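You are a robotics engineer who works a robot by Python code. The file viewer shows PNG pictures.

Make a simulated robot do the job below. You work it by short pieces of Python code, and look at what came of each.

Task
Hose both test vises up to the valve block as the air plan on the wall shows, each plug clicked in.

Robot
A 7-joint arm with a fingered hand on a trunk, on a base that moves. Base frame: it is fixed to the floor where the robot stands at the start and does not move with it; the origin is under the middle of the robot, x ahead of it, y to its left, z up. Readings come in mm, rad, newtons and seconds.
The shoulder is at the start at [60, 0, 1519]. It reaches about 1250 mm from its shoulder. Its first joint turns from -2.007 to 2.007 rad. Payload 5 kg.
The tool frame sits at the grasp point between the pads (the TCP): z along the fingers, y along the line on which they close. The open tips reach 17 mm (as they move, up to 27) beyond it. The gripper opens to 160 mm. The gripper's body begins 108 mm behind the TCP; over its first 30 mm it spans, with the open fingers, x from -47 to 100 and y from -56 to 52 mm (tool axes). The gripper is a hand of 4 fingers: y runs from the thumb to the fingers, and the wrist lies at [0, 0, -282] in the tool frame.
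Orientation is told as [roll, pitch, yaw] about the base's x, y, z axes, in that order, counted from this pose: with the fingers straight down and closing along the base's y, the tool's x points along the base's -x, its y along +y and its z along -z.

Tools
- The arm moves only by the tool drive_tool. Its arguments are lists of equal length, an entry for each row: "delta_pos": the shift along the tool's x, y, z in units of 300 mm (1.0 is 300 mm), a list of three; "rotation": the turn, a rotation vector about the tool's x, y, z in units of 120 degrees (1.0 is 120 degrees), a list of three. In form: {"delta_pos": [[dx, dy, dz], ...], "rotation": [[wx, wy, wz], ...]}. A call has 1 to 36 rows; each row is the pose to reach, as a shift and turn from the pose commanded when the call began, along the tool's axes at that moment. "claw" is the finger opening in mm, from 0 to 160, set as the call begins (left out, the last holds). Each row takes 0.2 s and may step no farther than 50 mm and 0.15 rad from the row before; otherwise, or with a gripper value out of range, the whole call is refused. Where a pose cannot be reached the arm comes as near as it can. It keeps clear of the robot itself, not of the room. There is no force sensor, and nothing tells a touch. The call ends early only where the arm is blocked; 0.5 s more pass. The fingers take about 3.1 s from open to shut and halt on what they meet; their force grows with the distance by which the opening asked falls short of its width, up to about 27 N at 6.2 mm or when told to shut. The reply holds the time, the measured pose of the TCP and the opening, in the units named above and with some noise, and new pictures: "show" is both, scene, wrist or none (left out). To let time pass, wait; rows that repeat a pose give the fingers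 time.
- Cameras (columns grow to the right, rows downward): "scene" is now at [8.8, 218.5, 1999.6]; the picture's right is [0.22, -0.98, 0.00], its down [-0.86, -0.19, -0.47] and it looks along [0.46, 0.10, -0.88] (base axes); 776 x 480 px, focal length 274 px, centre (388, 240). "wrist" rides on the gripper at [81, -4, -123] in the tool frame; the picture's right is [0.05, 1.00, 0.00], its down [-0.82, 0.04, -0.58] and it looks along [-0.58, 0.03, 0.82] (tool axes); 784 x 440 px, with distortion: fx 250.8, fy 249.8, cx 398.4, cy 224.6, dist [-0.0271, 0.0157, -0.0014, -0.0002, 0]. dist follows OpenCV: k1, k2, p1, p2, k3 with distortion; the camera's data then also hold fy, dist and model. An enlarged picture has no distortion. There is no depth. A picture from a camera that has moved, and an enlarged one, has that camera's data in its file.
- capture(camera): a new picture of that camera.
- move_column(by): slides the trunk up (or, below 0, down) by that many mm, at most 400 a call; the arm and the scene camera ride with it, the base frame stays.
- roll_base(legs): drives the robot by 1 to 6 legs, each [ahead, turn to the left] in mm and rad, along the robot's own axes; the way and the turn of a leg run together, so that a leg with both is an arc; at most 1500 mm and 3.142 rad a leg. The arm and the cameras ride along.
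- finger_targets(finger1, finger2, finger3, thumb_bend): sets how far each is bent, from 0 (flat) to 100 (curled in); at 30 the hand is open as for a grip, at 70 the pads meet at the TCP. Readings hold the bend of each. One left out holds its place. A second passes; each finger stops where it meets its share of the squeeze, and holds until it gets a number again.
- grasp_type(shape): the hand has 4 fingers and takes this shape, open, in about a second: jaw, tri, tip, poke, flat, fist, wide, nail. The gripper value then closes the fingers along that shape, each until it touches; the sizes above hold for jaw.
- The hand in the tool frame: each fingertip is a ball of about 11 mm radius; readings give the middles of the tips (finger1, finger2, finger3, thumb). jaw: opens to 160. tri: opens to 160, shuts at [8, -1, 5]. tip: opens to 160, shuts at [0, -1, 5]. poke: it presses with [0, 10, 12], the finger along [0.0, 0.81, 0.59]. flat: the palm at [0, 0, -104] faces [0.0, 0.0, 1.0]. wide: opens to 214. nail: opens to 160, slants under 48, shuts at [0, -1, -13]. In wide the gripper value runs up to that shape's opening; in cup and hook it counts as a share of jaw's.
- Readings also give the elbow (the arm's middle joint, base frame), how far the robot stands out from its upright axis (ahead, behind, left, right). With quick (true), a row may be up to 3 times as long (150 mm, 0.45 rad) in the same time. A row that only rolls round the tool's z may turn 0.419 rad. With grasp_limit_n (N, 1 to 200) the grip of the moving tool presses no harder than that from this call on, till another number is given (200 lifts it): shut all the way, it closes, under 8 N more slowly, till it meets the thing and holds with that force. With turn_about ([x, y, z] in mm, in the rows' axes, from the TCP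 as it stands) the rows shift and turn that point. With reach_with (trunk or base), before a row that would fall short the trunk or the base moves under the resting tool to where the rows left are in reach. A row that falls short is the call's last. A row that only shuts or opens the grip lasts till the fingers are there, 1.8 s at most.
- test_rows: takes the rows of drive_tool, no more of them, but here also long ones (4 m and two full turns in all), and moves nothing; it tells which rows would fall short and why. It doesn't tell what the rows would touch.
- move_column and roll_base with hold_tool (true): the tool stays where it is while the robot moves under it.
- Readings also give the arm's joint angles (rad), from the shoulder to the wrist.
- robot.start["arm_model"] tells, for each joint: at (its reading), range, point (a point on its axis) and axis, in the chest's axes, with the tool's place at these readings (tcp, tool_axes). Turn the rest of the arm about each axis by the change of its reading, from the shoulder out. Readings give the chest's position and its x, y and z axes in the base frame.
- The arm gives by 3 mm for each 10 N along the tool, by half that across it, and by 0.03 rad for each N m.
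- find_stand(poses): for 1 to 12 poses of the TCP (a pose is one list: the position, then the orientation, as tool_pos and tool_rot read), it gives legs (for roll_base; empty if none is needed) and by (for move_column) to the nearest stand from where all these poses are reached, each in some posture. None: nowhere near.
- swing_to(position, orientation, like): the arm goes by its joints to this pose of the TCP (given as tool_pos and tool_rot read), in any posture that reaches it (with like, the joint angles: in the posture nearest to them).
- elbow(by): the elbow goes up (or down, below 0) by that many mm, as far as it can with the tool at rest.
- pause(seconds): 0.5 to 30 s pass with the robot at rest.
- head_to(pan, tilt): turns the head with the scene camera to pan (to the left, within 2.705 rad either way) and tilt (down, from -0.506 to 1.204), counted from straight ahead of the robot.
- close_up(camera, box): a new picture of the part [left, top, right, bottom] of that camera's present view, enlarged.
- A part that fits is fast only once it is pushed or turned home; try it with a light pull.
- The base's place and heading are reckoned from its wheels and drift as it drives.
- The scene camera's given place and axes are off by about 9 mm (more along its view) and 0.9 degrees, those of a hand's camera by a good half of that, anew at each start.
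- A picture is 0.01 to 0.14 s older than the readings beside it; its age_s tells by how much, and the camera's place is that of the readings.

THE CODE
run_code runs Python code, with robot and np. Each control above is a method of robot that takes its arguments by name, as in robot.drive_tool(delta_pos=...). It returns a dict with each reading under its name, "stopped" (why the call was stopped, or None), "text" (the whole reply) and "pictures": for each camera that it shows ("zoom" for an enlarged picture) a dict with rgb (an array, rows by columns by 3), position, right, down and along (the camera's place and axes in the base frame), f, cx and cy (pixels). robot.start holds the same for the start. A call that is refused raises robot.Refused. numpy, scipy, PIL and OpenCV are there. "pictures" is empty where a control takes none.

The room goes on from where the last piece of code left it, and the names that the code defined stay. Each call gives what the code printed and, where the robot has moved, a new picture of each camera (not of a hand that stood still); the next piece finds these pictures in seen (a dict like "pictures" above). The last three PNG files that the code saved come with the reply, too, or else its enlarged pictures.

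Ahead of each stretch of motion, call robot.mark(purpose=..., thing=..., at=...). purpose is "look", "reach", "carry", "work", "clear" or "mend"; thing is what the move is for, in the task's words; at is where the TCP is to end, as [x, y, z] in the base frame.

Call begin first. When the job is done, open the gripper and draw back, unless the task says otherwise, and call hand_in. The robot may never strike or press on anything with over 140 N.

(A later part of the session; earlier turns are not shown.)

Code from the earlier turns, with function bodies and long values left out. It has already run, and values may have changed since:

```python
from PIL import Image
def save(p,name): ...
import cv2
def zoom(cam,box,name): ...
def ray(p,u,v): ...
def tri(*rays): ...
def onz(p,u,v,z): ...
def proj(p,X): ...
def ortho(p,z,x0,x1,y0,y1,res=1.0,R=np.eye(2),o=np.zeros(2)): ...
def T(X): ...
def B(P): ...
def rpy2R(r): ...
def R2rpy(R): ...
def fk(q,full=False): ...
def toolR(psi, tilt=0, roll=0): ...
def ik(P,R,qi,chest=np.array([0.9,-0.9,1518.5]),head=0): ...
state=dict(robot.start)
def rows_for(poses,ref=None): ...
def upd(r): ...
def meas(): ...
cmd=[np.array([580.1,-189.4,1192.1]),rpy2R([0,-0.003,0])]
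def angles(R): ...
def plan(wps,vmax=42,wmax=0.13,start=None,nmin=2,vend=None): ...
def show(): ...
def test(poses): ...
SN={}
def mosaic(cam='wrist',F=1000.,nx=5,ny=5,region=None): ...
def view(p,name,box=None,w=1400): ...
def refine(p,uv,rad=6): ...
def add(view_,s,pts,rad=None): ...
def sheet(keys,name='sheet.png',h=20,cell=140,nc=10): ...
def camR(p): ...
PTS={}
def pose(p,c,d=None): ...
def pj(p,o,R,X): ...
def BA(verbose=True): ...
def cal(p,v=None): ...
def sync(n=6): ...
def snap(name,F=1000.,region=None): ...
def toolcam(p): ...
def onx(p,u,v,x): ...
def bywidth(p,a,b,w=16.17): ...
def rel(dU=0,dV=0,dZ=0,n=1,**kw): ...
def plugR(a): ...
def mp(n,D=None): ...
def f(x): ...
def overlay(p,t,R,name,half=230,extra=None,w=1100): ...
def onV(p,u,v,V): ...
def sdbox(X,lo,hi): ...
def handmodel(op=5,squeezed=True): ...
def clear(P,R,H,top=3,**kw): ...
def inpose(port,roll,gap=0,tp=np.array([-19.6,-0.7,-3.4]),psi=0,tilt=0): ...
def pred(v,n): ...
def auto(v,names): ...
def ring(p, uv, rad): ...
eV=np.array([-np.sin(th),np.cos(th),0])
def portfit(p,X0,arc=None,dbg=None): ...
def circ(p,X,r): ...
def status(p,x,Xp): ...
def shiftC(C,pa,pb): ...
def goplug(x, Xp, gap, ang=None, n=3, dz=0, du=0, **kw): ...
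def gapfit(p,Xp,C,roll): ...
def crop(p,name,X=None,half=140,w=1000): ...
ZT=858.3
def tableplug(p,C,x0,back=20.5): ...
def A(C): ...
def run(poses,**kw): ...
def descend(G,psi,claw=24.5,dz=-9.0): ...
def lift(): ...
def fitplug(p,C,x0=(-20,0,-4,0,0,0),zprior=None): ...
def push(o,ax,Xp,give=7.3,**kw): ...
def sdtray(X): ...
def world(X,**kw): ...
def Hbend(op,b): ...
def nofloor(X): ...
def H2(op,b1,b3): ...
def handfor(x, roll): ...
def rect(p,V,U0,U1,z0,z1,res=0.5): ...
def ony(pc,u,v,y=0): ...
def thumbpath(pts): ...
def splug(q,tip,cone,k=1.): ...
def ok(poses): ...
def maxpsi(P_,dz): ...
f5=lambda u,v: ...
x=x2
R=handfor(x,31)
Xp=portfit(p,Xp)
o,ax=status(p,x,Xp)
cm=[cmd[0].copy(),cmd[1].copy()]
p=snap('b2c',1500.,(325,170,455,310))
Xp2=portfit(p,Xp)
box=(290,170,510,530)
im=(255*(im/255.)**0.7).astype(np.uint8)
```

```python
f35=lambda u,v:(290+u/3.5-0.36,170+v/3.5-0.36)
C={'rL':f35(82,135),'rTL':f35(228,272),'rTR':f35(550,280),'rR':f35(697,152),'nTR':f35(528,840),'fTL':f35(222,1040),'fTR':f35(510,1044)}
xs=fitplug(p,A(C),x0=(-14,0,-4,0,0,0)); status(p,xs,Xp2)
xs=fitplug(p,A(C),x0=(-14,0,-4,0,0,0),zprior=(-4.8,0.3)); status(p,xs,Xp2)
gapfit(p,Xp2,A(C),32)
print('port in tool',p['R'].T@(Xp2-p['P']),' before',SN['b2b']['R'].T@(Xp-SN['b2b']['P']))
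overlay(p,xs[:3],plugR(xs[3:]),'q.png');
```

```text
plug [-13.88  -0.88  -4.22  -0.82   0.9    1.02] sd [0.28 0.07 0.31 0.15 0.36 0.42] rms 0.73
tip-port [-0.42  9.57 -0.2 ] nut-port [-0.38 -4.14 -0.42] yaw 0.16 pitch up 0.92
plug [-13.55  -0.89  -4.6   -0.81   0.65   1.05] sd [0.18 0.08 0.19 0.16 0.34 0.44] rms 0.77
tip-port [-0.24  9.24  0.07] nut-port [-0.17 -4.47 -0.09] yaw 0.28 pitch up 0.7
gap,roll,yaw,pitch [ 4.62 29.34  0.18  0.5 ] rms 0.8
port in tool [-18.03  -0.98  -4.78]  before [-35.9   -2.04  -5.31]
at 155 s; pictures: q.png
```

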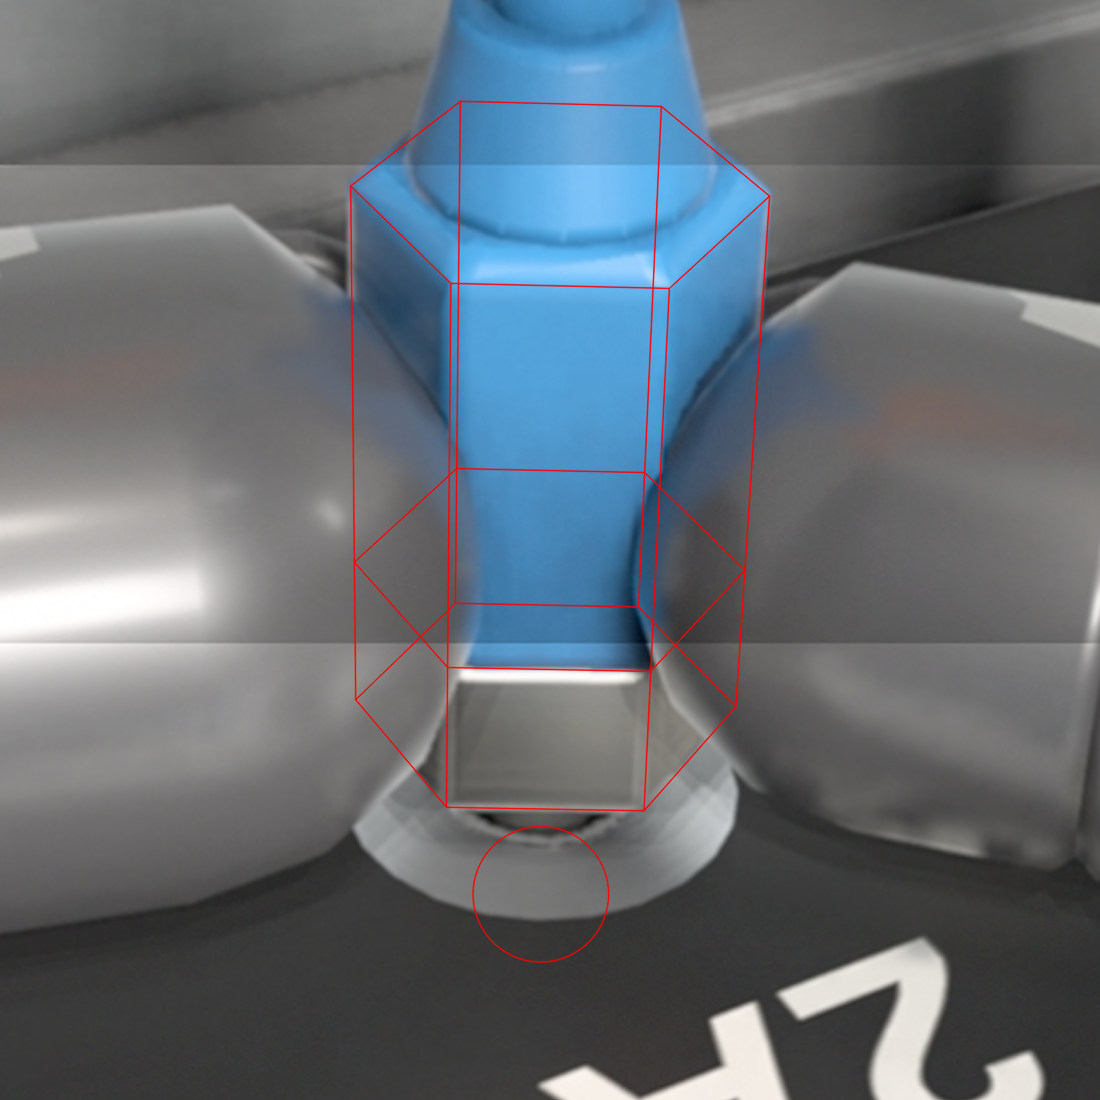

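```python
names=['p8','p9','p10','p11','p12','p13','p14','p15','q3','q4','q5','q6','q7','q8','q9','q10','r2','r3','r4','r5','r6','r7','t2','t3','t4','t5','t6','t7','t8','b2c']
tiles=[]
for n in names:
    s=SN[n]
    try:
        im,_=crop(s,None,None,half=int(230*s['f']/1500),w=240)
    except Exception as e:
        im=np.zeros((240,240,3),np.uint8)
    im=im.copy(); cv2.putText(im,n,(3,18),0,0.6,(255,0,0),2); tiles.append(im)
    print(n,T(s['P']).round(1),angles(s['R']).round(1))
M=np.vstack([np.hstack(tiles[i:i+6]) for i in range(0,30,6)]); Image.fromarray(M).save('q.png')
```

```text
p8 [-66.7 691.7 898.8] [  0.4   0.3 -13. ]
p9 [-62.5 706.  898.4] [ -0.    0.3 -13.2]
p10 [-64.1 714.8 898.2] [ -0.2   0.3 -13.2]
p11 [-62.2 721.2 898.1] [ -0.2   0.1 -13.2]
p12 [-62.1 721.5 897.9] [ -0.2   0.1 -13.2]
p13 [-62.2 724.3 898.2] [ -0.1   0.1 -13.3]
p14 [-63.8 722.8 899.1] [ -0.    0.4 -13.1]
p15 [-63.7 719.5 898.5] [ -0.2   0.3 -13.1]
q3 [128.3 358.1 901.9] [-142.8   -0.     0.2]
q4 [133.7 690.4 896.5] [-0.3  0.1 12.2]
q5 [128.9 705.3 892.3] [-0.4 -0.5 12.4]
q6 [131.6 712.2 890.8] [-0.4 -0.6 12.3]
q7 [131.8 721.6 892.3] [-0.3 -0.5 12.4]
q8 [131.7 721.9 892.1] [-0.3 -0.6 12.4]
q9 [131.7 721.3 893. ] [-0.3 -0.3 12.3]
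q10 [131.9 721.1 893.2] [-0.3 -0.3 12.3]
r2 [379.1 357.  858. ] [91.  -0.1  0.2]
r3 [378.7 358.1 903.3] [90.9 -0.1  0.2]
r4 [-107.8  686.1  900.1] [  0.5   0.3 -13.1]
r5 [-107.7  703.9  899.3] [ -0.4  -0.2 -12.8]
r6 [-107.4  721.3  898.4] [ -0.7  -0.1 -12.8]
r7 [-109.2  720.4  898. ] [ -0.5   0.1 -12.7]
t2 [144.8 392.3 907.2] [-132.4    0.2    0.8]
t3 [ 93.3 690.7 896.9] [ -4.7  -0.  -13.2]
t4 [ 95.8 703.9 895.3] [ -4.2  -0.9 -13.1]
t5 [ 93.7 720.8 895.3] [ -4.1  -1.  -13.1]
t6 [ 93.  726.1 898.3] [ -4.2  -1.1 -13.1]
t7 [ 92.9 726.2 898.3] [ -4.2  -1.1 -13.1]
t8 [ 93.3 724.1 898.4] [ -3.8  -1.1 -12.8]
b2c [169.9 723.7 900.3] [-0.1 -0.3 30.8]
at 155 s; pictures: q.png
```

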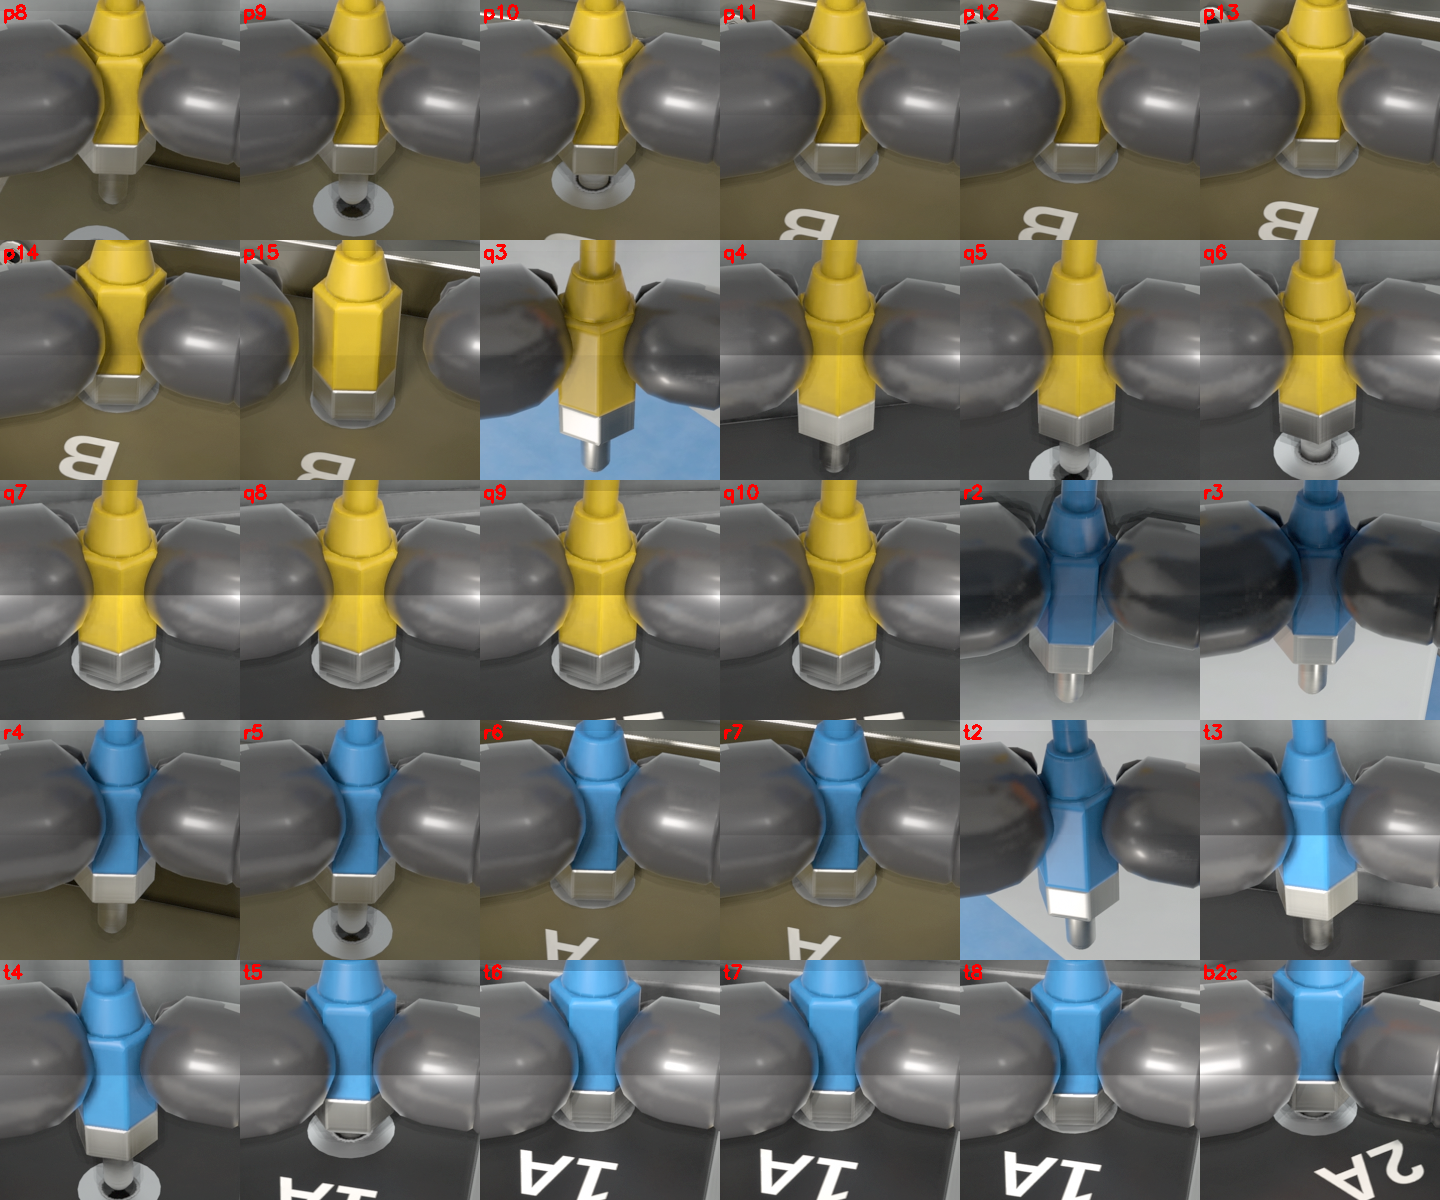

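```python
for psi_ in (0,3,5,7):
    for b in (26,0):
        R_=toolR(psi_,0,31); P_=PTS['p2A']-eV*(1+32.6)-R_@np.array([0,-1.1,-4.5])
        print(psi_,b,clear(P_,R_,H2(3,b,b),top=3,plugs=['v1A','v1B','p1A','p1B']))
print(T(cmd[0]),angles(cmd[1]))
```

```text
0 26 [(-5.2, 'f3', 'vb'), (-1.9, 'f3', 'valve114'), (16.7, 'f2', 'plugp1B')]
0 0 [(16.7, 'f2', 'plugp1B'), (17.7, 'f3', 'valve114'), (17.8, 'thumb', 'vb')]
3 26 [(-1.5, 'f3', 'vb'), (1.5, 'f3', 'valve114'), (14.2, 'thumb', 'vb')]
3 0 [(14.2, 'thumb', 'vb'), (16.9, 'f2', 'plugp1B'), (20.2, 'f3', 'valve114')]
5 26 [(1.2, 'f3', 'vb'), (3.6, 'f3', 'valve114'), (11.8, 'thumb', 'vb')]
5 0 [(11.8, 'thumb', 'vb'), (17.1, 'f2', 'plugp1B'), (21.1, 'palm', 'knob193')]
7 26 [(4.2, 'f3', 'vb'), (5.7, 'f3', 'valve114'), (9.4, 'thumb', 'vb')]
7 0 [(9.4, 'thumb', 'vb'), (17.3, 'f2', 'plugp1B'), (19.3, 'palm', 'knob193')]
[171.31 726.77 901.01] [-0.27 -0.37 30.95]
at 155 s; pictures: none, as the robot has not moved
```

```python
robot.mark(purpose='mend',thing='blue plug slid in the pinch at 2A: take it behind its shoulder',at=(cmd[0]-eV*23.9).tolist())
P0,R0_=cmd[0].copy(),cmd[1].copy(); a0=np.array(angles(R0_))
ps=[(P0-eV*d,toolR(*(a0+[da,0,0]))) for d,da in ((4.5,0),(5,0),(7,0),(13,1.5),(20,3),(23.9,4))]
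run(ps,claw=13)
p=snap('b2d',1500.,(325,170,455,310)); view(p,'q.png',w=777)
Xp3=portfit(p,Xp2); print('port in tool',p['R'].T@(Xp3-p['P']))
```

```text
t 156.5 TCP [171.66 703.58 902.2 ] ang [ 3.37 -0.23 30.77] cmd [171.31 702.87 901.01] open 14.0 stopped None 
 q [-0.056, 1.756, 1.014, 1.292, -0.955, 0.911, -1.62] tips [[29.5, 125.0, -15.8], [-0.2, 17.2, -12.1], [-30.4, 125.3, -14.9], [0.2, -20.3, -14.2]] chest [-0.6, 0.2, 1513.6]
sync [172.22 702.65 901.24] [ 3.43 -0.31 30.76] sd [0. 0. 0.]
port [174.79 740.23 903.72] inliers 59 rms 0.03
port in tool [-37.35  -2.76  -4.76]
at 157 s; pictures: scene, wrist, q.png
```

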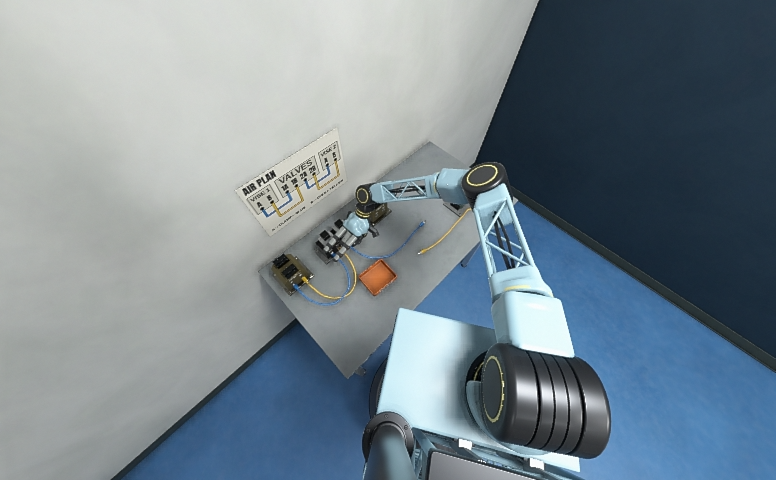

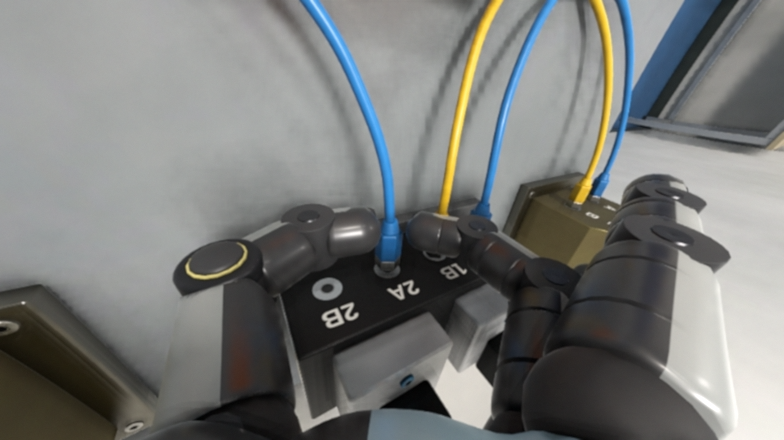

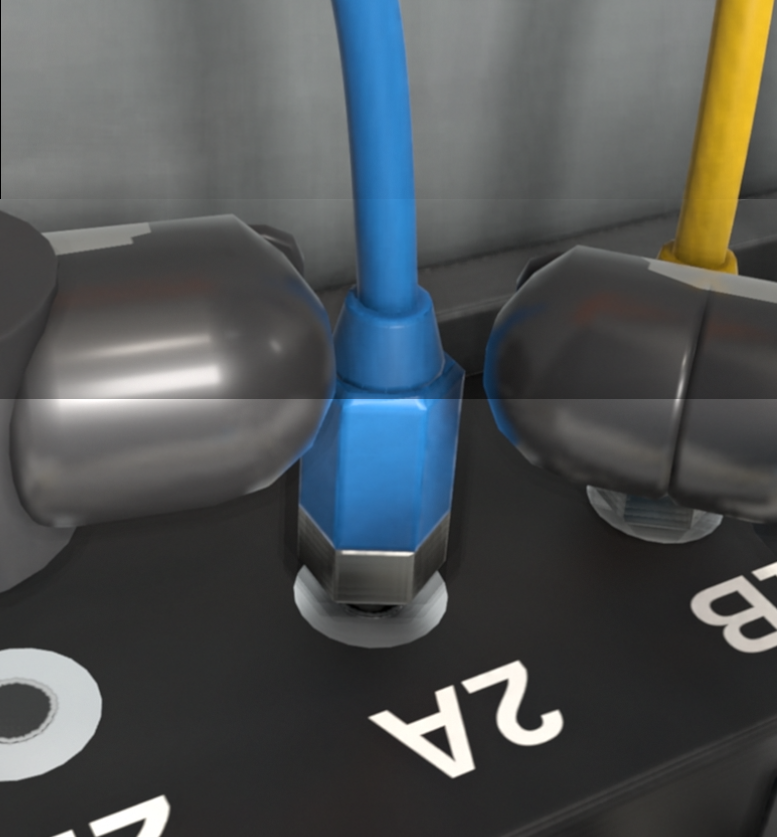

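```python
box=(280,270,500,660)
im=p['rgb'][box[1]:box[3],box[0]:box[2]]; im=cv2.resize(im,None,fx=3.5,fy=3.5,interpolation=cv2.INTER_CUBIC); im=(255*(im/255.)**0.7).astype(np.uint8)
Image.fromarray(im).save('q.png')
axt=p['R'].T@(-eV); pt=p['R'].T@(Xp3-p['P'])
print([ (pt+axt*d).round(2) for d in (0,4.5,29.6,35,39)])
tc=toolcam(p); print([proj(tc,pt+axt*d)[0].round(1) for d in (0,4.5,29.6,35,39)])
```

```text
[array([-37.35,  -2.76,  -4.76]), array([-32.86,  -2.54,  -4.61]), array([-7.8 , -1.32, -3.72]), array([-2.41, -1.06, -3.53]), array([ 1.58, -0.86, -3.39])]
[array([370.5, 591.6]), array([373.7, 561.1]), array([393.1, 373. ]), array([397.8, 328. ]), array([401.4, 293.4])]
at 157 s; pictures: q.png
```

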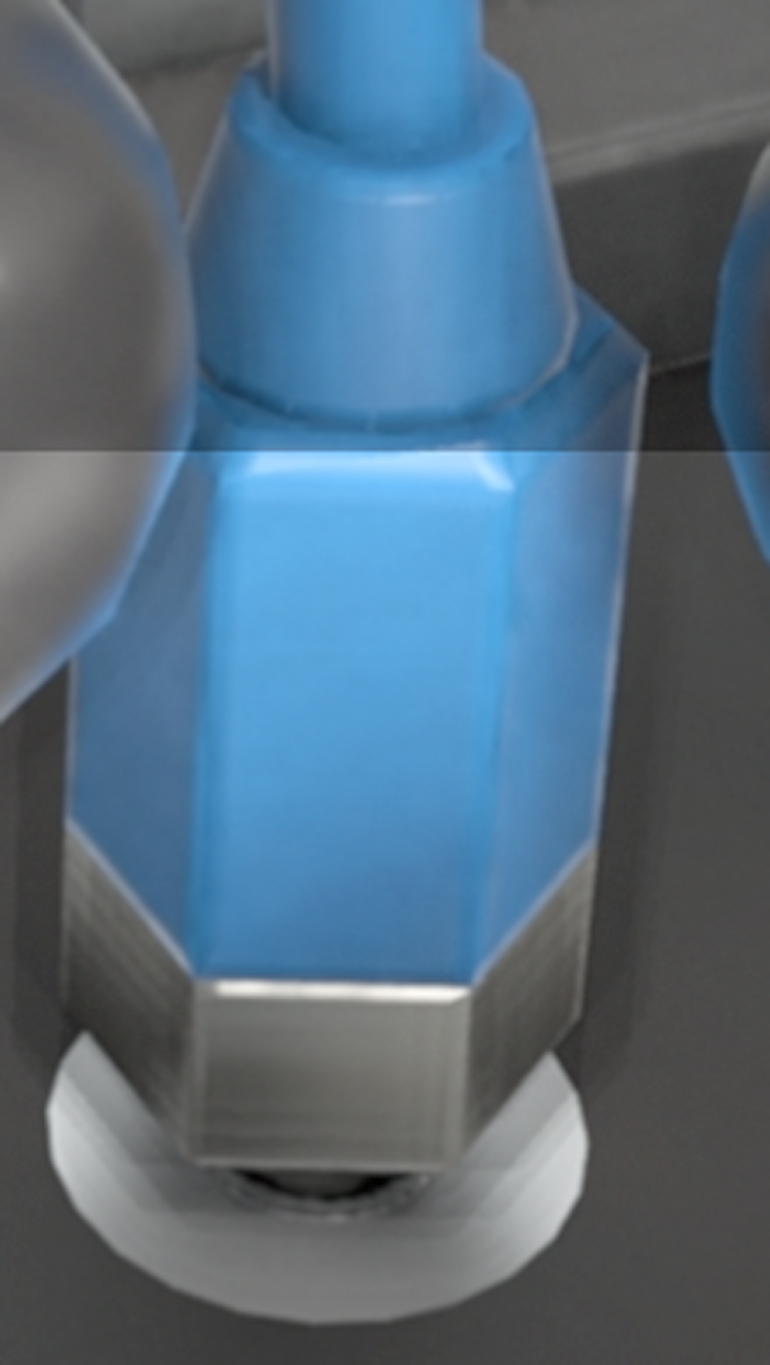

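```python
P0,R0_=cmd[0].copy(),cmd[1].copy()
run([(P0+R0_@[0,0,1.0*k],R0_) for k in (0.5,1.0)],claw=0,grasp_limit_n=200)
print(state['bend'])
cm=[cmd[0].copy(),cmd[1].copy()]
p=snap('b2e',1500.,(325,170,455,310)); cmd[0],cmd[1]=cm; view(p,'q.png',w=777)
Xp3=portfit(p,Xp3); print('port in tool',p['R'].T@(Xp3-p['P']))
```

```text
t 158.1 TCP [171.54 703.39 901.7 ] ang [ 3.89 -0.29 30.77] cmd [171.71 702.61 900.38] open 1.4 stopped None 
 q [-0.059, 1.758, 1.016, 1.288, -0.955, 0.916, -1.627] tips [[30.4, 108.3, -2.0], [-0.9, 11.5, -12.5], [-29.6, 107.6, -2.1], [0.3, -16.0, -13.4]] chest [-0.6, 0.1, 1513.6]
[16.0, 74.0, 17.0, 60.0]
sync [170.8  703.79 899.6 ] [ 3.87 -0.2  30.76] sd [0. 0. 0.]
port [173.82 741.77 903.58] inliers 59 rms 0.036
port in tool [-37.67  -2.68  -6.38]
at 158 s; pictures: scene, wrist, q.png
```

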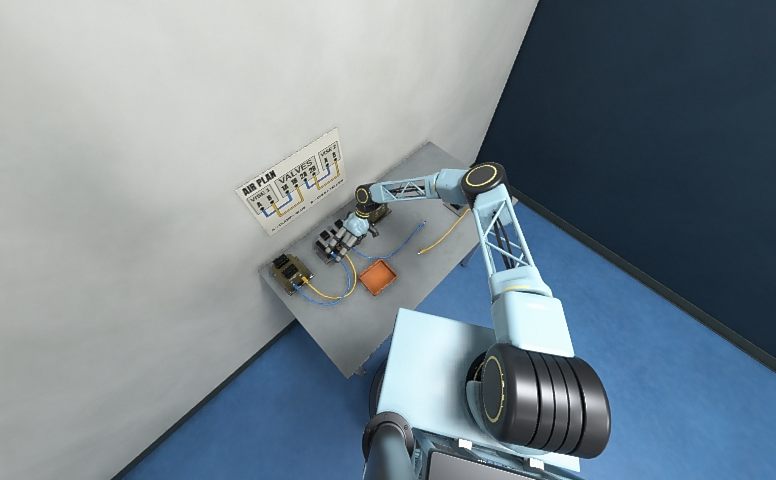

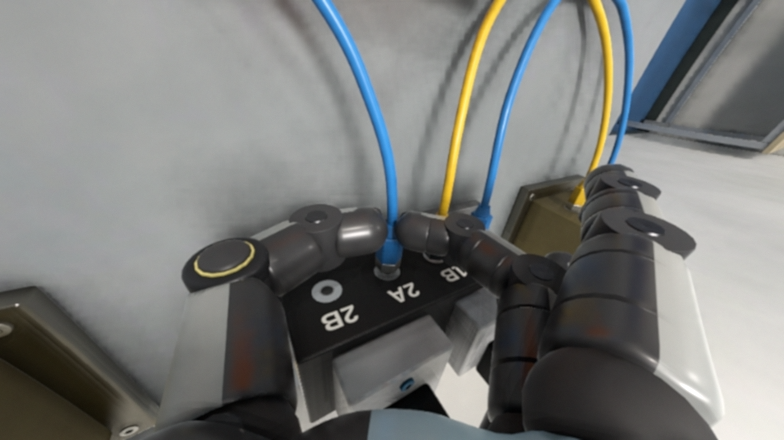

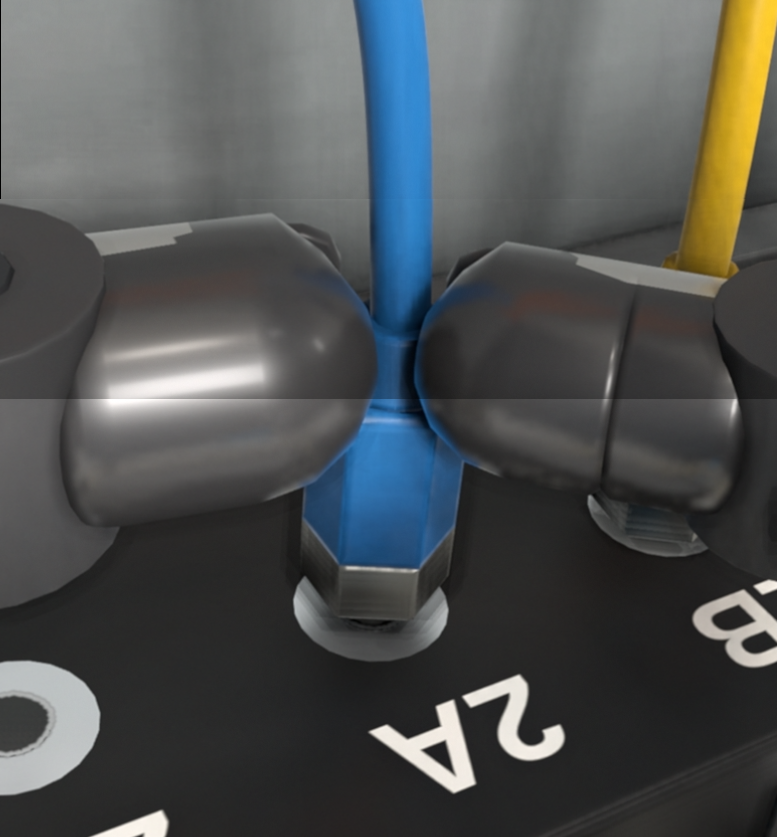

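```python
r=upd(robot.finger_targets(finger1=0,finger3=0)); print(r['bend'],r['fingertips'])
robot.mark(purpose='work',thing='press the blue plug into valve port 2A',at=(cmd[0]+eV*5).tolist())
rel(0.2,11,0.2,n=5)
cm=[cmd[0].copy(),cmd[1].copy()]
p=snap('b2f',1500.,(325,170,455,310)); cmd[0],cmd[1]=cm; view(p,'q.png',w=777)
Xp3=portfit(p,Xp3); print('port in tool',p['R'].T@(Xp3-p['P']))
crop(p,'c.png',Xp3,half=110,w=700);
```

```text
[0.0, 74.0, 0.0, 60.0] [[30.1, 126.7, -16.9], [-0.9, 11.5, -12.5], [-29.9, 126.9, -17.2], [0.3, -16.0, -13.4]]
t 160.3 TCP [170.8  708.71 902.2 ] ang [ 4.06 -0.52 30.83] cmd [171.91 713.61 900.58] open 130.6 stopped None 
 q [-0.073, 1.765, 1.019, 1.262, -0.946, 0.93, -1.637] tips [[30.1, 126.7, -16.9], [-0.9, 11.5, -12.5], [-31.3, 127.3, -15.7], [0.0, -14.9, -12.7]] chest [-1.2, -0.5, 1514.1]
sync [169.67 708.71 899.5 ] [ 4.04 -0.42 30.86] sd [0. 0. 0.]
port [173.21 741.53 904.38] inliers 53 rms 0.04
port in tool [-32.46  -2.4   -7.39]
at 160 s; pictures: scene, wrist, q.png, c.png
```

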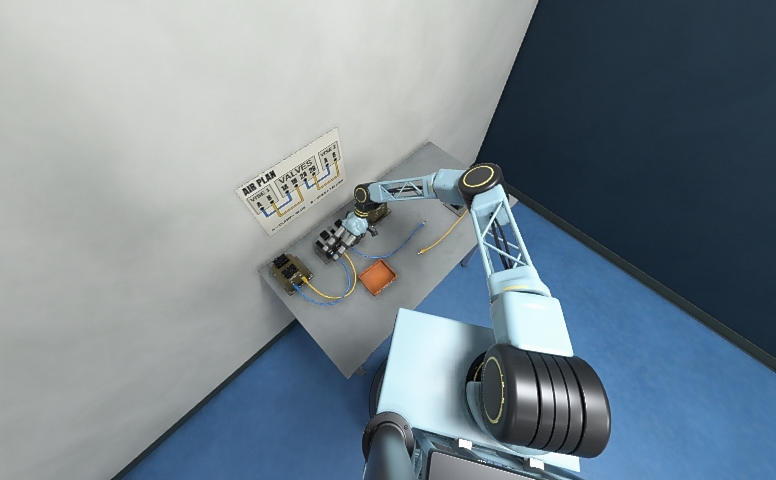

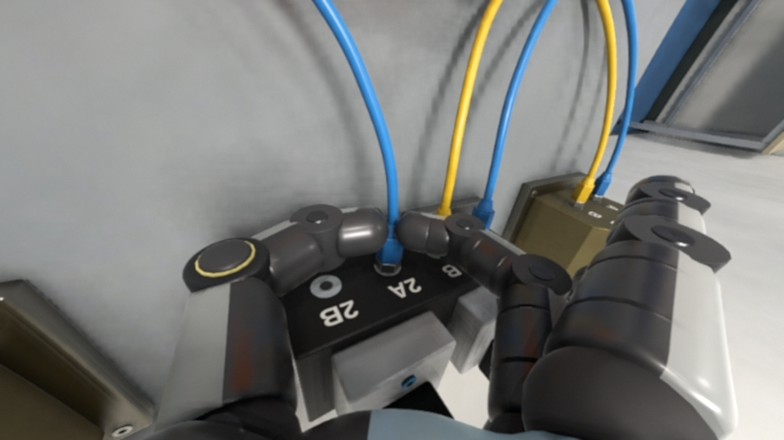

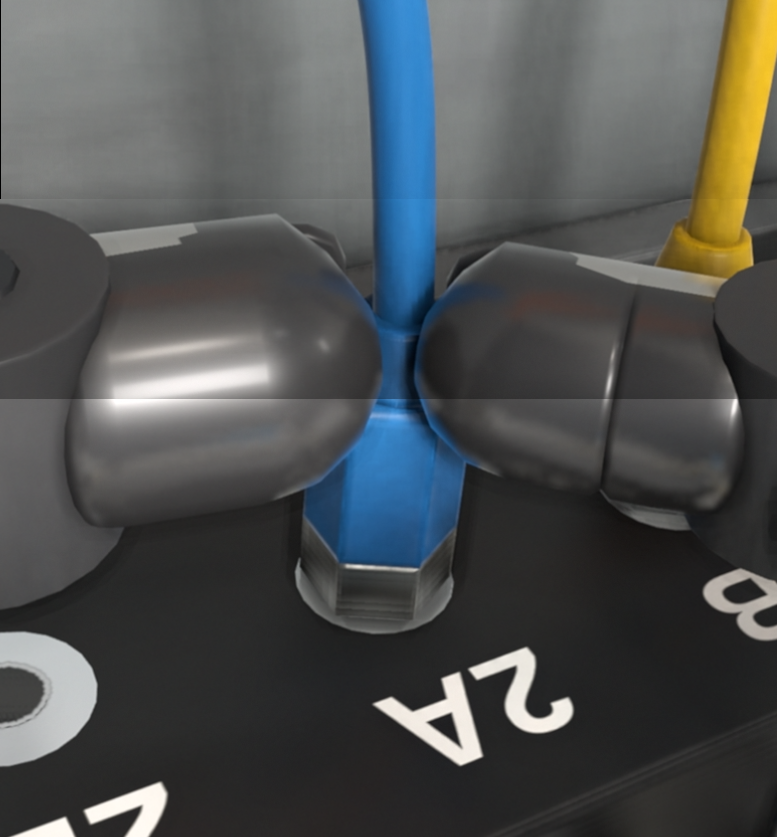

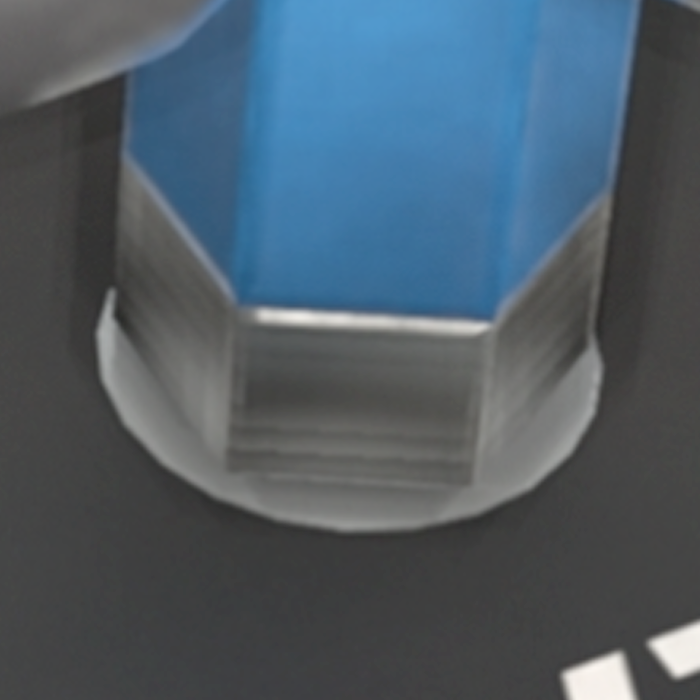

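```python
_,back=crop(p,None,Xp3,half=110,w=700)
Cg={'nL':back((125,153)),'nTL':back((237,305)),'nTR':back((495,319)),'nR':back((611,190)),'fL':back((114,318)),'fTL':back((225,473)),'fTR':back((475,485)),'fR':back((595,345))}
gapfit(p,Xp3,Cg,31)
robot.mark(purpose='work',thing='light pull on the blue plug in 2A',at=(cmd[0]-eV*10).tolist())
rel(0,-10.3,0,n=3)
cm=[cmd[0].copy(),cmd[1].copy()]
p=snap('b2i',1500.,(325,170,455,310)); cmd[0],cmd[1]=cm
Xp3=portfit(p,Xp3); print('port in tool',p['R'].T@(Xp3-p['P']))
crop(p,'c.png',Xp3,half=110,w=700);
q=cal(zoom('scene',[320,185,500,305],'o.png'))
```

```text
gap,roll,yaw,pitch [ 0.78 29.74  0.5   0.05] rms 0.71
t 161.4 TCP [172.08 705.73 901.3 ] ang [ 3.95 -0.23 30.71] cmd [171.91 703.31 900.58] open 129.2 stopped None 
 q [-0.058, 1.775, 1.033, 1.276, -0.976, 0.929, -1.623] tips [[30.1, 126.7, -16.9], [-0.1, 10.4, -11.6], [-31.3, 127.3, -15.7], [-0.2, -14.1, -13.9]] chest [-0.2, 1.1, 1517.1]
sync [169.97 704.82 899.14] [ 3.89 -0.22 30.82] sd [0. 0. 0.]
port [173.48 739.75 904.16] inliers 53 rms 0.035
port in tool [-34.59  -2.4   -7.43]
at 161 s; pictures: scene, wrist, c.png, o.png
```

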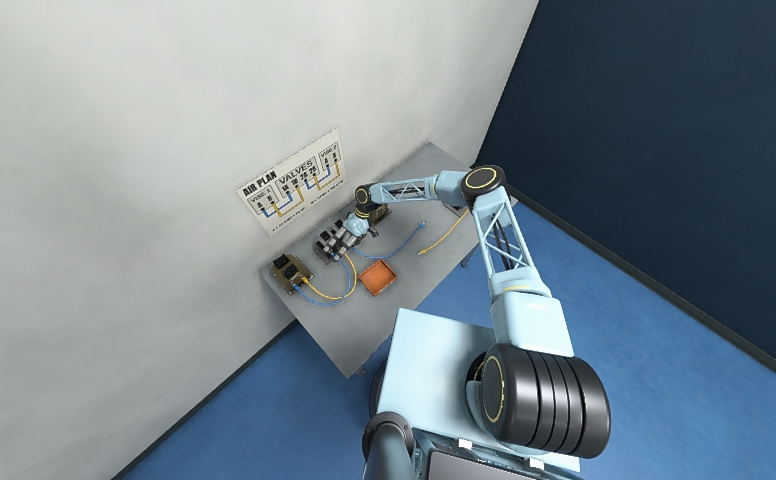

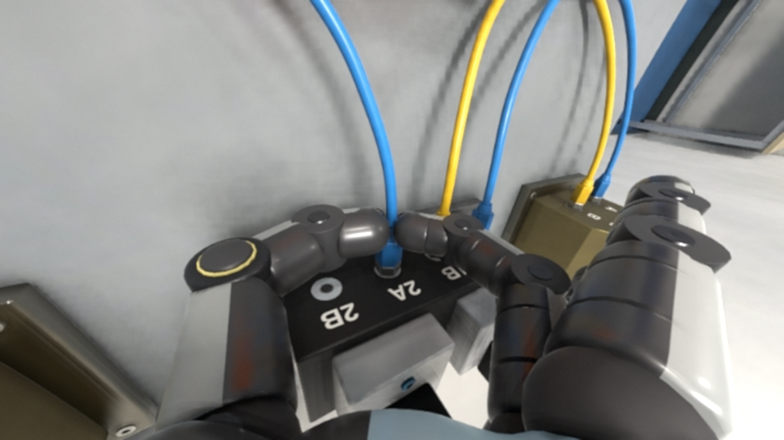

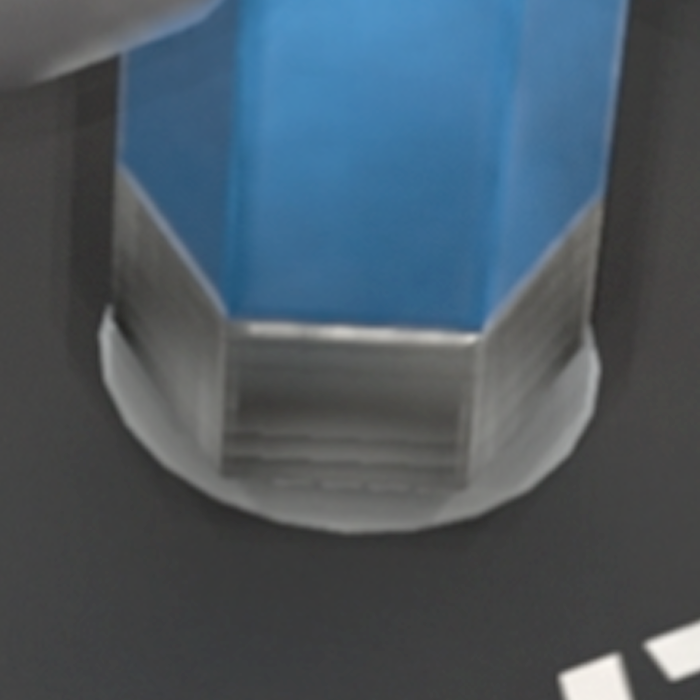

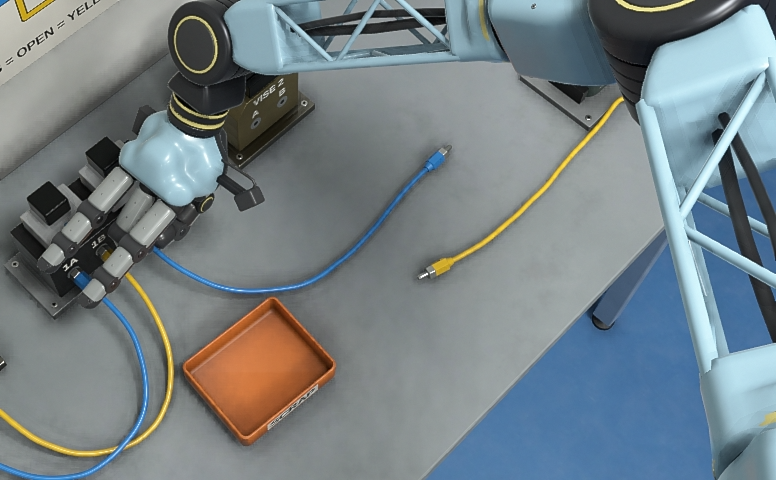

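```python
q2=cal(zoom('scene',[408,212,438,232],'o.png'))
G,psi=splug(q,(450,146),(426,169))
Hs=np.array([T(onz(q,u,v,ZT+4)) for u,v in [(200,280),(250,291),(300,284),(350,252),(390,208),(426,169)]]); print(Hs.round(0))
```

```text
G [499.85 568.67 865.8 ] psi -88.4 len 45.1
[[197. 652. 862.]
 [228. 602. 862.]
 [274. 568. 862.]
 [344. 556. 862.]
 [420. 563. 862.]
 [490. 569. 862.]]
at 161 s; pictures: o.png
```

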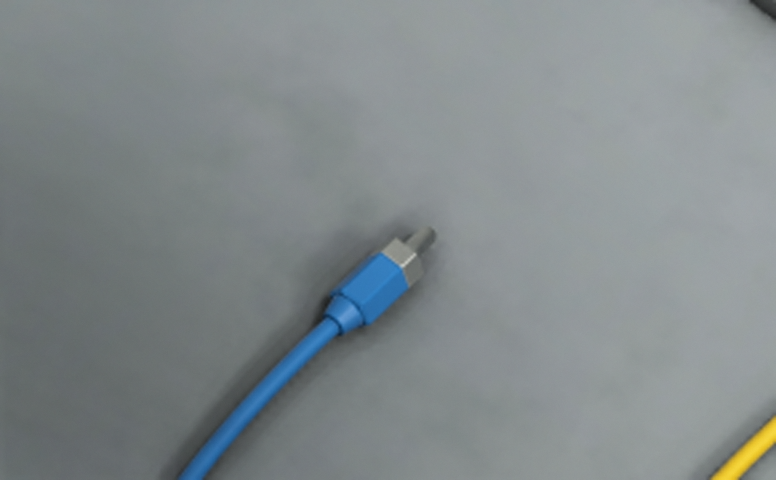

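```python
base=['v1A','v1B','p1A','p1B','p2A']
def best(port,rolls,plugs,bs=(0,8,16,20,26),psis=(0,)):
    for roll in rolls:
      for ps_ in psis:
        out=[]
        for b in bs:
            c1=clear(*inpose(port,roll,1,tp=np.array([-20.4,-1.2,-4.7]),psi=ps_),H2(5,b,b),top=2,plugs=plugs)
            c2=clear(*inpose(port,roll,1,tp=np.array([-17,-1.2,-4.7]),psi=ps_),H2(5,b,b),top=1,plugs=plugs)
            out.append((c1[0][0],b,c1,c2))
        o_=max(out); print(port,'roll',roll,'psi',ps_,'bend',o_[1],o_[2],'slid',o_[3], '| open',clear(*inpose(port,roll,1,tp=np.array([-22,-1.2,-4.7]),psi=ps_),H2(21,2,2),top=1,plugs=plugs))
print('order 1'); best('v2A',(0,5,10,15,20),base); best('p2B',(30,33,36,40),base+['v2A']); best('v2B',(10,15,20,30,40,45,50,55),base+['v2A','p2B'])
print('order 2'); best('v2B',(-20,-17,-13,-9),base+['p2B']); best('v2A',(-18,-13,-9,-5),base+['p2B','v2B'])
```

```text
order 1
v2A roll 0 psi 0 bend 26 [(4.6, 'thumb', 'v2body'), (5.3, 'thumb', 'v2jaw')] slid [(1.2, 'thumb', 'v2body')] | open [(-4.9, 'f3', 'vb')]
v2A roll 5 psi 0 bend 26 [(4.4, 'thumb', 'v2body'), (5.2, 'thumb', 'v2jaw')] slid [(1.0, 'thumb', 'v2body')] | open [(-3.3, 'f3', 'vb')]
v2A roll 10 psi 0 bend 26 [(4.2, 'thumb', 'v2body'), (6.1, 'thumb', 'v2jaw')] slid [(0.8, 'thumb', 'v2body')] | open [(-0.9, 'f3', 'vb')]
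v2A roll 15 psi 0 bend 26 [(3.9, 'thumb', 'v2body'), (8.6, 'thumb', 'v2jaw')] slid [(0.6, 'thumb', 'v2body')] | open [(5.2, 'f3', 'vb')]
v2A roll 20 psi 0 bend 26 [(3.8, 'thumb', 'v2body'), (7.1, 'f3', 'v2jaw')] slid [(0.4, 'thumb', 'v2body')] | open [(5.5, 'thumb', 'v2body')]
p2B roll 30 psi 0 bend 0 [(5.9, 'f3', 'knob114'), (8.2, 'thumb', 'vb')] slid [(2.5, 'f3', 'knob114')] | open [(6.3, 'f3', 'valve114')]
p2B roll 33 psi 0 bend 0 [(6.5, 'f3', 'knob114'), (8.2, 'thumb', 'vb')] slid [(3.1, 'f3', 'knob114')] | open [(7.8, 'f3', 'knob114')]
p2B roll 36 psi 0 bend 0 [(7.4, 'f3', 'knob114'), (8.2, 'thumb', 'vb')] slid [(4.0, 'f3', 'knob114')] | open [(8.3, 'f3', 'knob114')]
p2B roll 40 psi 0 bend 0 [(8.2, 'thumb', 'vb'), (9.0, 'f2', 'vb')] slid [(4.8, 'thumb', 'vb')] | open [(9.7, 'f3', 'knob114')]
v2B roll 10 psi 0 bend 0 [(-2.8, 'f3', 'v2jaw'), (5.2, 'f2', 'plugv2A')] slid [(-2.8, 'f3', 'v2jaw')] | open [(-4.0, 'f3', 'v2jaw')]
v2B roll 15 psi 0 bend 0 [(-3.0, 'f3', 'v2jaw'), (8.0, 'f2', 'v2body')] slid [(-3.0, 'f3', 'v2jaw')] | open [(-4.2, 'f3', 'v2jaw')]
v2B roll 20 psi 0 bend 0 [(-2.5, 'f3', 'v2jaw'), (8.1, 'f2', 'v2body')] slid [(-2.5, 'f3', 'v2jaw')] | open [(-4.0, 'f3', 'v2jaw')]
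v2B roll 30 psi 0 bend 0 [(1.3, 'f3', 'v2jaw'), (8.2, 'f2', 'v2body')] slid [(1.3, 'f3', 'v2jaw')] | open [(-0.7, 'f3', 'v2jaw')]
v2B roll 40 psi 0 bend 0 [(7.7, 'f3', 'v2jaw'), (8.2, 'thumb', 'v2body')] slid [(4.8, 'thumb', 'v2body')] | open [(5.4, 'f3', 'v2jaw')]
v2B roll 45 psi 0 bend 0 [(8.2, 'thumb', 'v2body'), (8.4, 'f2', 'v2body')] slid [(4.8, 'thumb', 'v2body')] | open [(4.8, 'thumb', 'v2plate')]
v2B roll 50 psi 0 bend 0 [(6.4, 'thumb', 'v2plate'), (8.2, 'thumb', 'v2body')] slid [(4.8, 'thumb', 'v2body')] | open [(1.5, 'thumb', 'v2plate')]
v2B roll 55 psi 0 bend 8 [(3.4, 'thumb', 'v2plate'), (4.3, 'f3', 'v2jaw')] slid [(2.5, 'thumb', 'v2plate')] | open [(-1.4, 'thumb', 'v2plate')]
order 2
v2B roll -20 psi 0 bend 0 [(3.7, 'f1', 'table'), (3.7, 'f3', 'table')] slid [(2.7, 'thumb', 'v2body')] | open [(2.4, 'f1', 'table')]
v2B roll -17 psi 0 bend 0 [(6.4, 'thumb', 'v2body'), (7.4, 'f2', 'v2body')] slid [(3.1, 'thumb', 'v2body')] | open [(8.9, 'f1', 'table')]
v2B roll -13 psi 0 bend 0 [(6.6, 'f3', 'v2jaw'), (7.4, 'f2', 'v2body')] slid [(4.0, 'f2', 'v2body')] | open [(6.4, 'f3', 'v2jaw')]
v2B roll -9 psi 0 bend 0 [(4.0, 'f3', 'v2jaw'), (7.4, 'f2', 'v2body')] slid [(4.0, 'f2', 'v2body')] | open [(3.6, 'f3', 'v2jaw')]
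v2A roll -18 psi 0 bend 16 [(-1.2, 'f1', 'table'), (-1.2, 'f3', 'table')] slid [(-1.2, 'f1', 'table')] | open [(-6.0, 'f3', 'vbplate')]
v2A roll -13 psi 0 bend 20 [(4.6, 'f3', 'vbplate'), (5.6, 'thumb', 'v2body')] slid [(2.2, 'thumb', 'v2body')] | open [(-4.3, 'f3', 'vb')]
v2A roll -9 psi 0 bend 26 [(5.3, 'thumb', 'v2body'), (5.5, 'thumb', 'v2jaw')] slid [(2.0, 'thumb', 'v2body')] | open [(-5.1, 'f3', 'vb')]
v2A roll -5 psi 0 bend 26 [(3.4, 'thumb', 'plugv2B'), (5.0, 'thumb', 'v2body')] slid [(1.6, 'thumb', 'v2body')] | open [(-5.4, 'f3', 'vb')]
at 161 s; pictures: none, as the robot has not moved
```

```python
G2,psi2=splug(q2,(433,230),(333,323)); G=(G+G2)/2; psi=(psi+psi2)/2
robot.mark(purpose='clear',thing='blue plug in 2A',at=(cmd[0]-cmd[1][:,2]*28).tolist())
cmd[0]=cmd[0]+eV*0.5
P0,R0_=cmd[0].copy(),cmd[1].copy(); zt=T(R0_[:,2]); t0=T(P0); a0=tuple(angles(R0_))
ps0=[(P0,R0_)]*2
ps=plan([(t0-zt*26+[0,-3,0],a0),([270,625,955],(-12,0,18)),([410,575,935],(-58,0,4)),([G[0],G[1],905],(psi,0,0))],vmax=42,wmax=0.13)
for P,Rr in ps: print(T(P).round(0),angles(Rr).round(0),clear(P,Rr,H2(21,2,2),top=2,plugs=['v1A','v1B','p1A','p1B']))
if ok(ps0+ps):
    run(ps0+ps[:4],claw=22) if False else None
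```

```text
G [500.9  568.54 865.8 ] psi -89.2 len 46.2
[179. 703. 915.] [ 3. -0. 31.] [(19.4, 'thumb', 'vb'), (27.1, 'f2', 'vb')]
[201. 693. 934.] [ 2. -0. 30.] [(33.3, 'thumb', 'vb'), (39.8, 'f2', 'vb')]
[227. 666. 946.] [-2. -0. 25.] [(61.0, 'f3', 'valve114'), (61.3, 'f3', 'knob114')]
[252. 640. 953.] [-8. -0. 21.] [(71.3, 'f3', 'valve114'), (73.6, 'f3', 'valve193')]
[277. 622. 955.] [-14.  -0.  17.] [(73.0, 'f3', 'valve193'), (77.7, 'f3', 'valve114')]
[301. 610. 954.] [-20.  -0.  14.] [(68.9, 'f3', 'valve193'), (76.5, 'f3', 'vb')]
[322. 600. 952.] [-27.  -0.  12.] [(63.7, 'f3', 'valve193'), (69.9, 'f3', 'vb')]
[341. 592. 949.] [-33.  -0.  10.] [(65.0, 'f3', 'vb'), (65.6, 'f3', 'valve193')]
[360. 586. 945.] [-40.  -0.   8.] [(70.8, 'f3', 'vb'), (71.2, 'f3', 'v2body')]
[379. 580. 942.] [-47.  -0.   6.] [(47.7, 'f3', 'v2body'), (60.8, 'f3', 'v2jaw')]
[398. 577. 938.] [-54.  -0.   5.] [(35.6, 'f3', 'v2body'), (40.0, 'f3', 'v2jaw')]
[418. 574. 933.] [-61.  -0.   4.] [(32.1, 'f3', 'v2body'), (33.8, 'f3', 'v2jaw')]
[439. 572. 928.] [-68.  -0.   2.] [(30.5, 'f3', 'v2body'), (32.3, 'f3', 'v2jaw')]
[460. 570. 921.] [-75.  -0.   1.] [(32.1, 'f3', 'v2body'), (45.3, 'f3', 'v2jaw')]
[480. 569. 913.] [-82.  -0.   1.] [(40.4, 'f1', 'v2body'), (47.1, 'f1', 'v2jaw')]
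[494. 569. 908.] [-86.  -0.   0.] [(38.7, 'f1', 'v2body'), (50.5, 'f2', 'table')]
[500. 569. 905.] [-89.  -0.   0.] [(41.6, 'f1', 'v2body'), (47.7, 'f2', 'table')]
19 every row is in reach
at 161 s; pictures: scene, wrist
```

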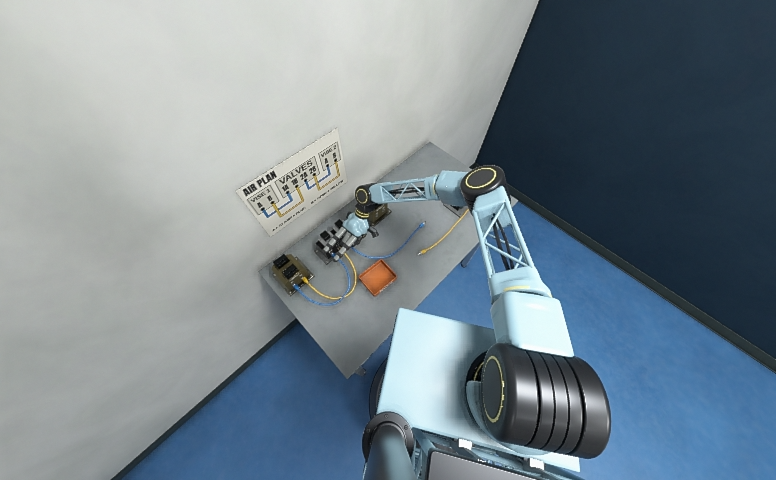

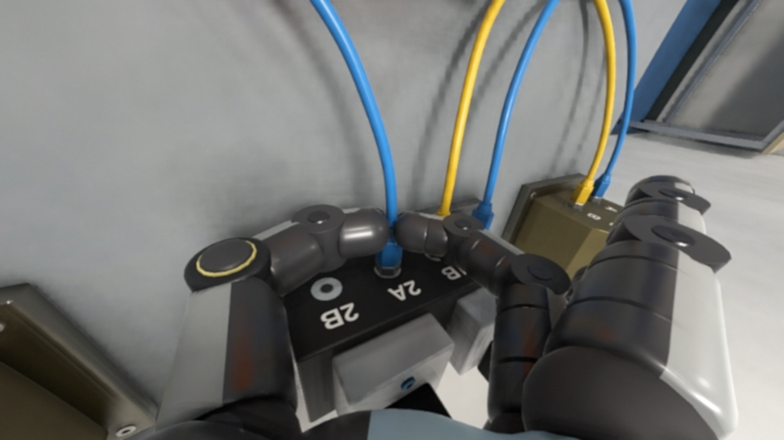

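```python
rel(claw=22)
robot.mark(purpose='reach',thing='free plug of the second blue hose',at=B([G[0],G[1],G[2]-9]).tolist())
run(ps)
p=snap('b3h',1500.,(325,130,455,280)); view(p,'q.png',w=p['rgb'].shape[1])
```

```text
t 162.4 TCP [171.24 704.62 900.4 ] ang [ 3.95 -0.23 30.71] cmd [171.91 703.81 900.58] open 23.0 stopped None 
 q [-0.056, 1.775, 1.031, 1.278, -0.977, 0.929, -1.623] tips [[30.2, 124.8, -15.4], [-0.2, 22.2, -11.7], [-29.7, 125.0, -15.2], [0.2, -24.1, -13.7]] chest [-0.4, 0.9, 1517.1]
t 166.3 TCP [500.53 571.54 905.  ] ang [-88.24  -0.4    0.11] cmd [500.37 568.61 905.  ] open 22.8 stopped None 
 q [0.012, 1.393, 0.469, 1.45, -0.997, 0.552, -0.04] tips [[30.2, 124.8, -15.4], [-0.5, 20.9, -11.5], [-29.7, 125.0, -15.2], [0.2, -24.1, -13.7]] chest [-0.4, 0.8, 1516.1]
sync [499.96 571.37 902.52] [-88.31  -0.28   0.17] sd [0. 0. 0.]
at 166 s; pictures: scene, wrist, q.png
```

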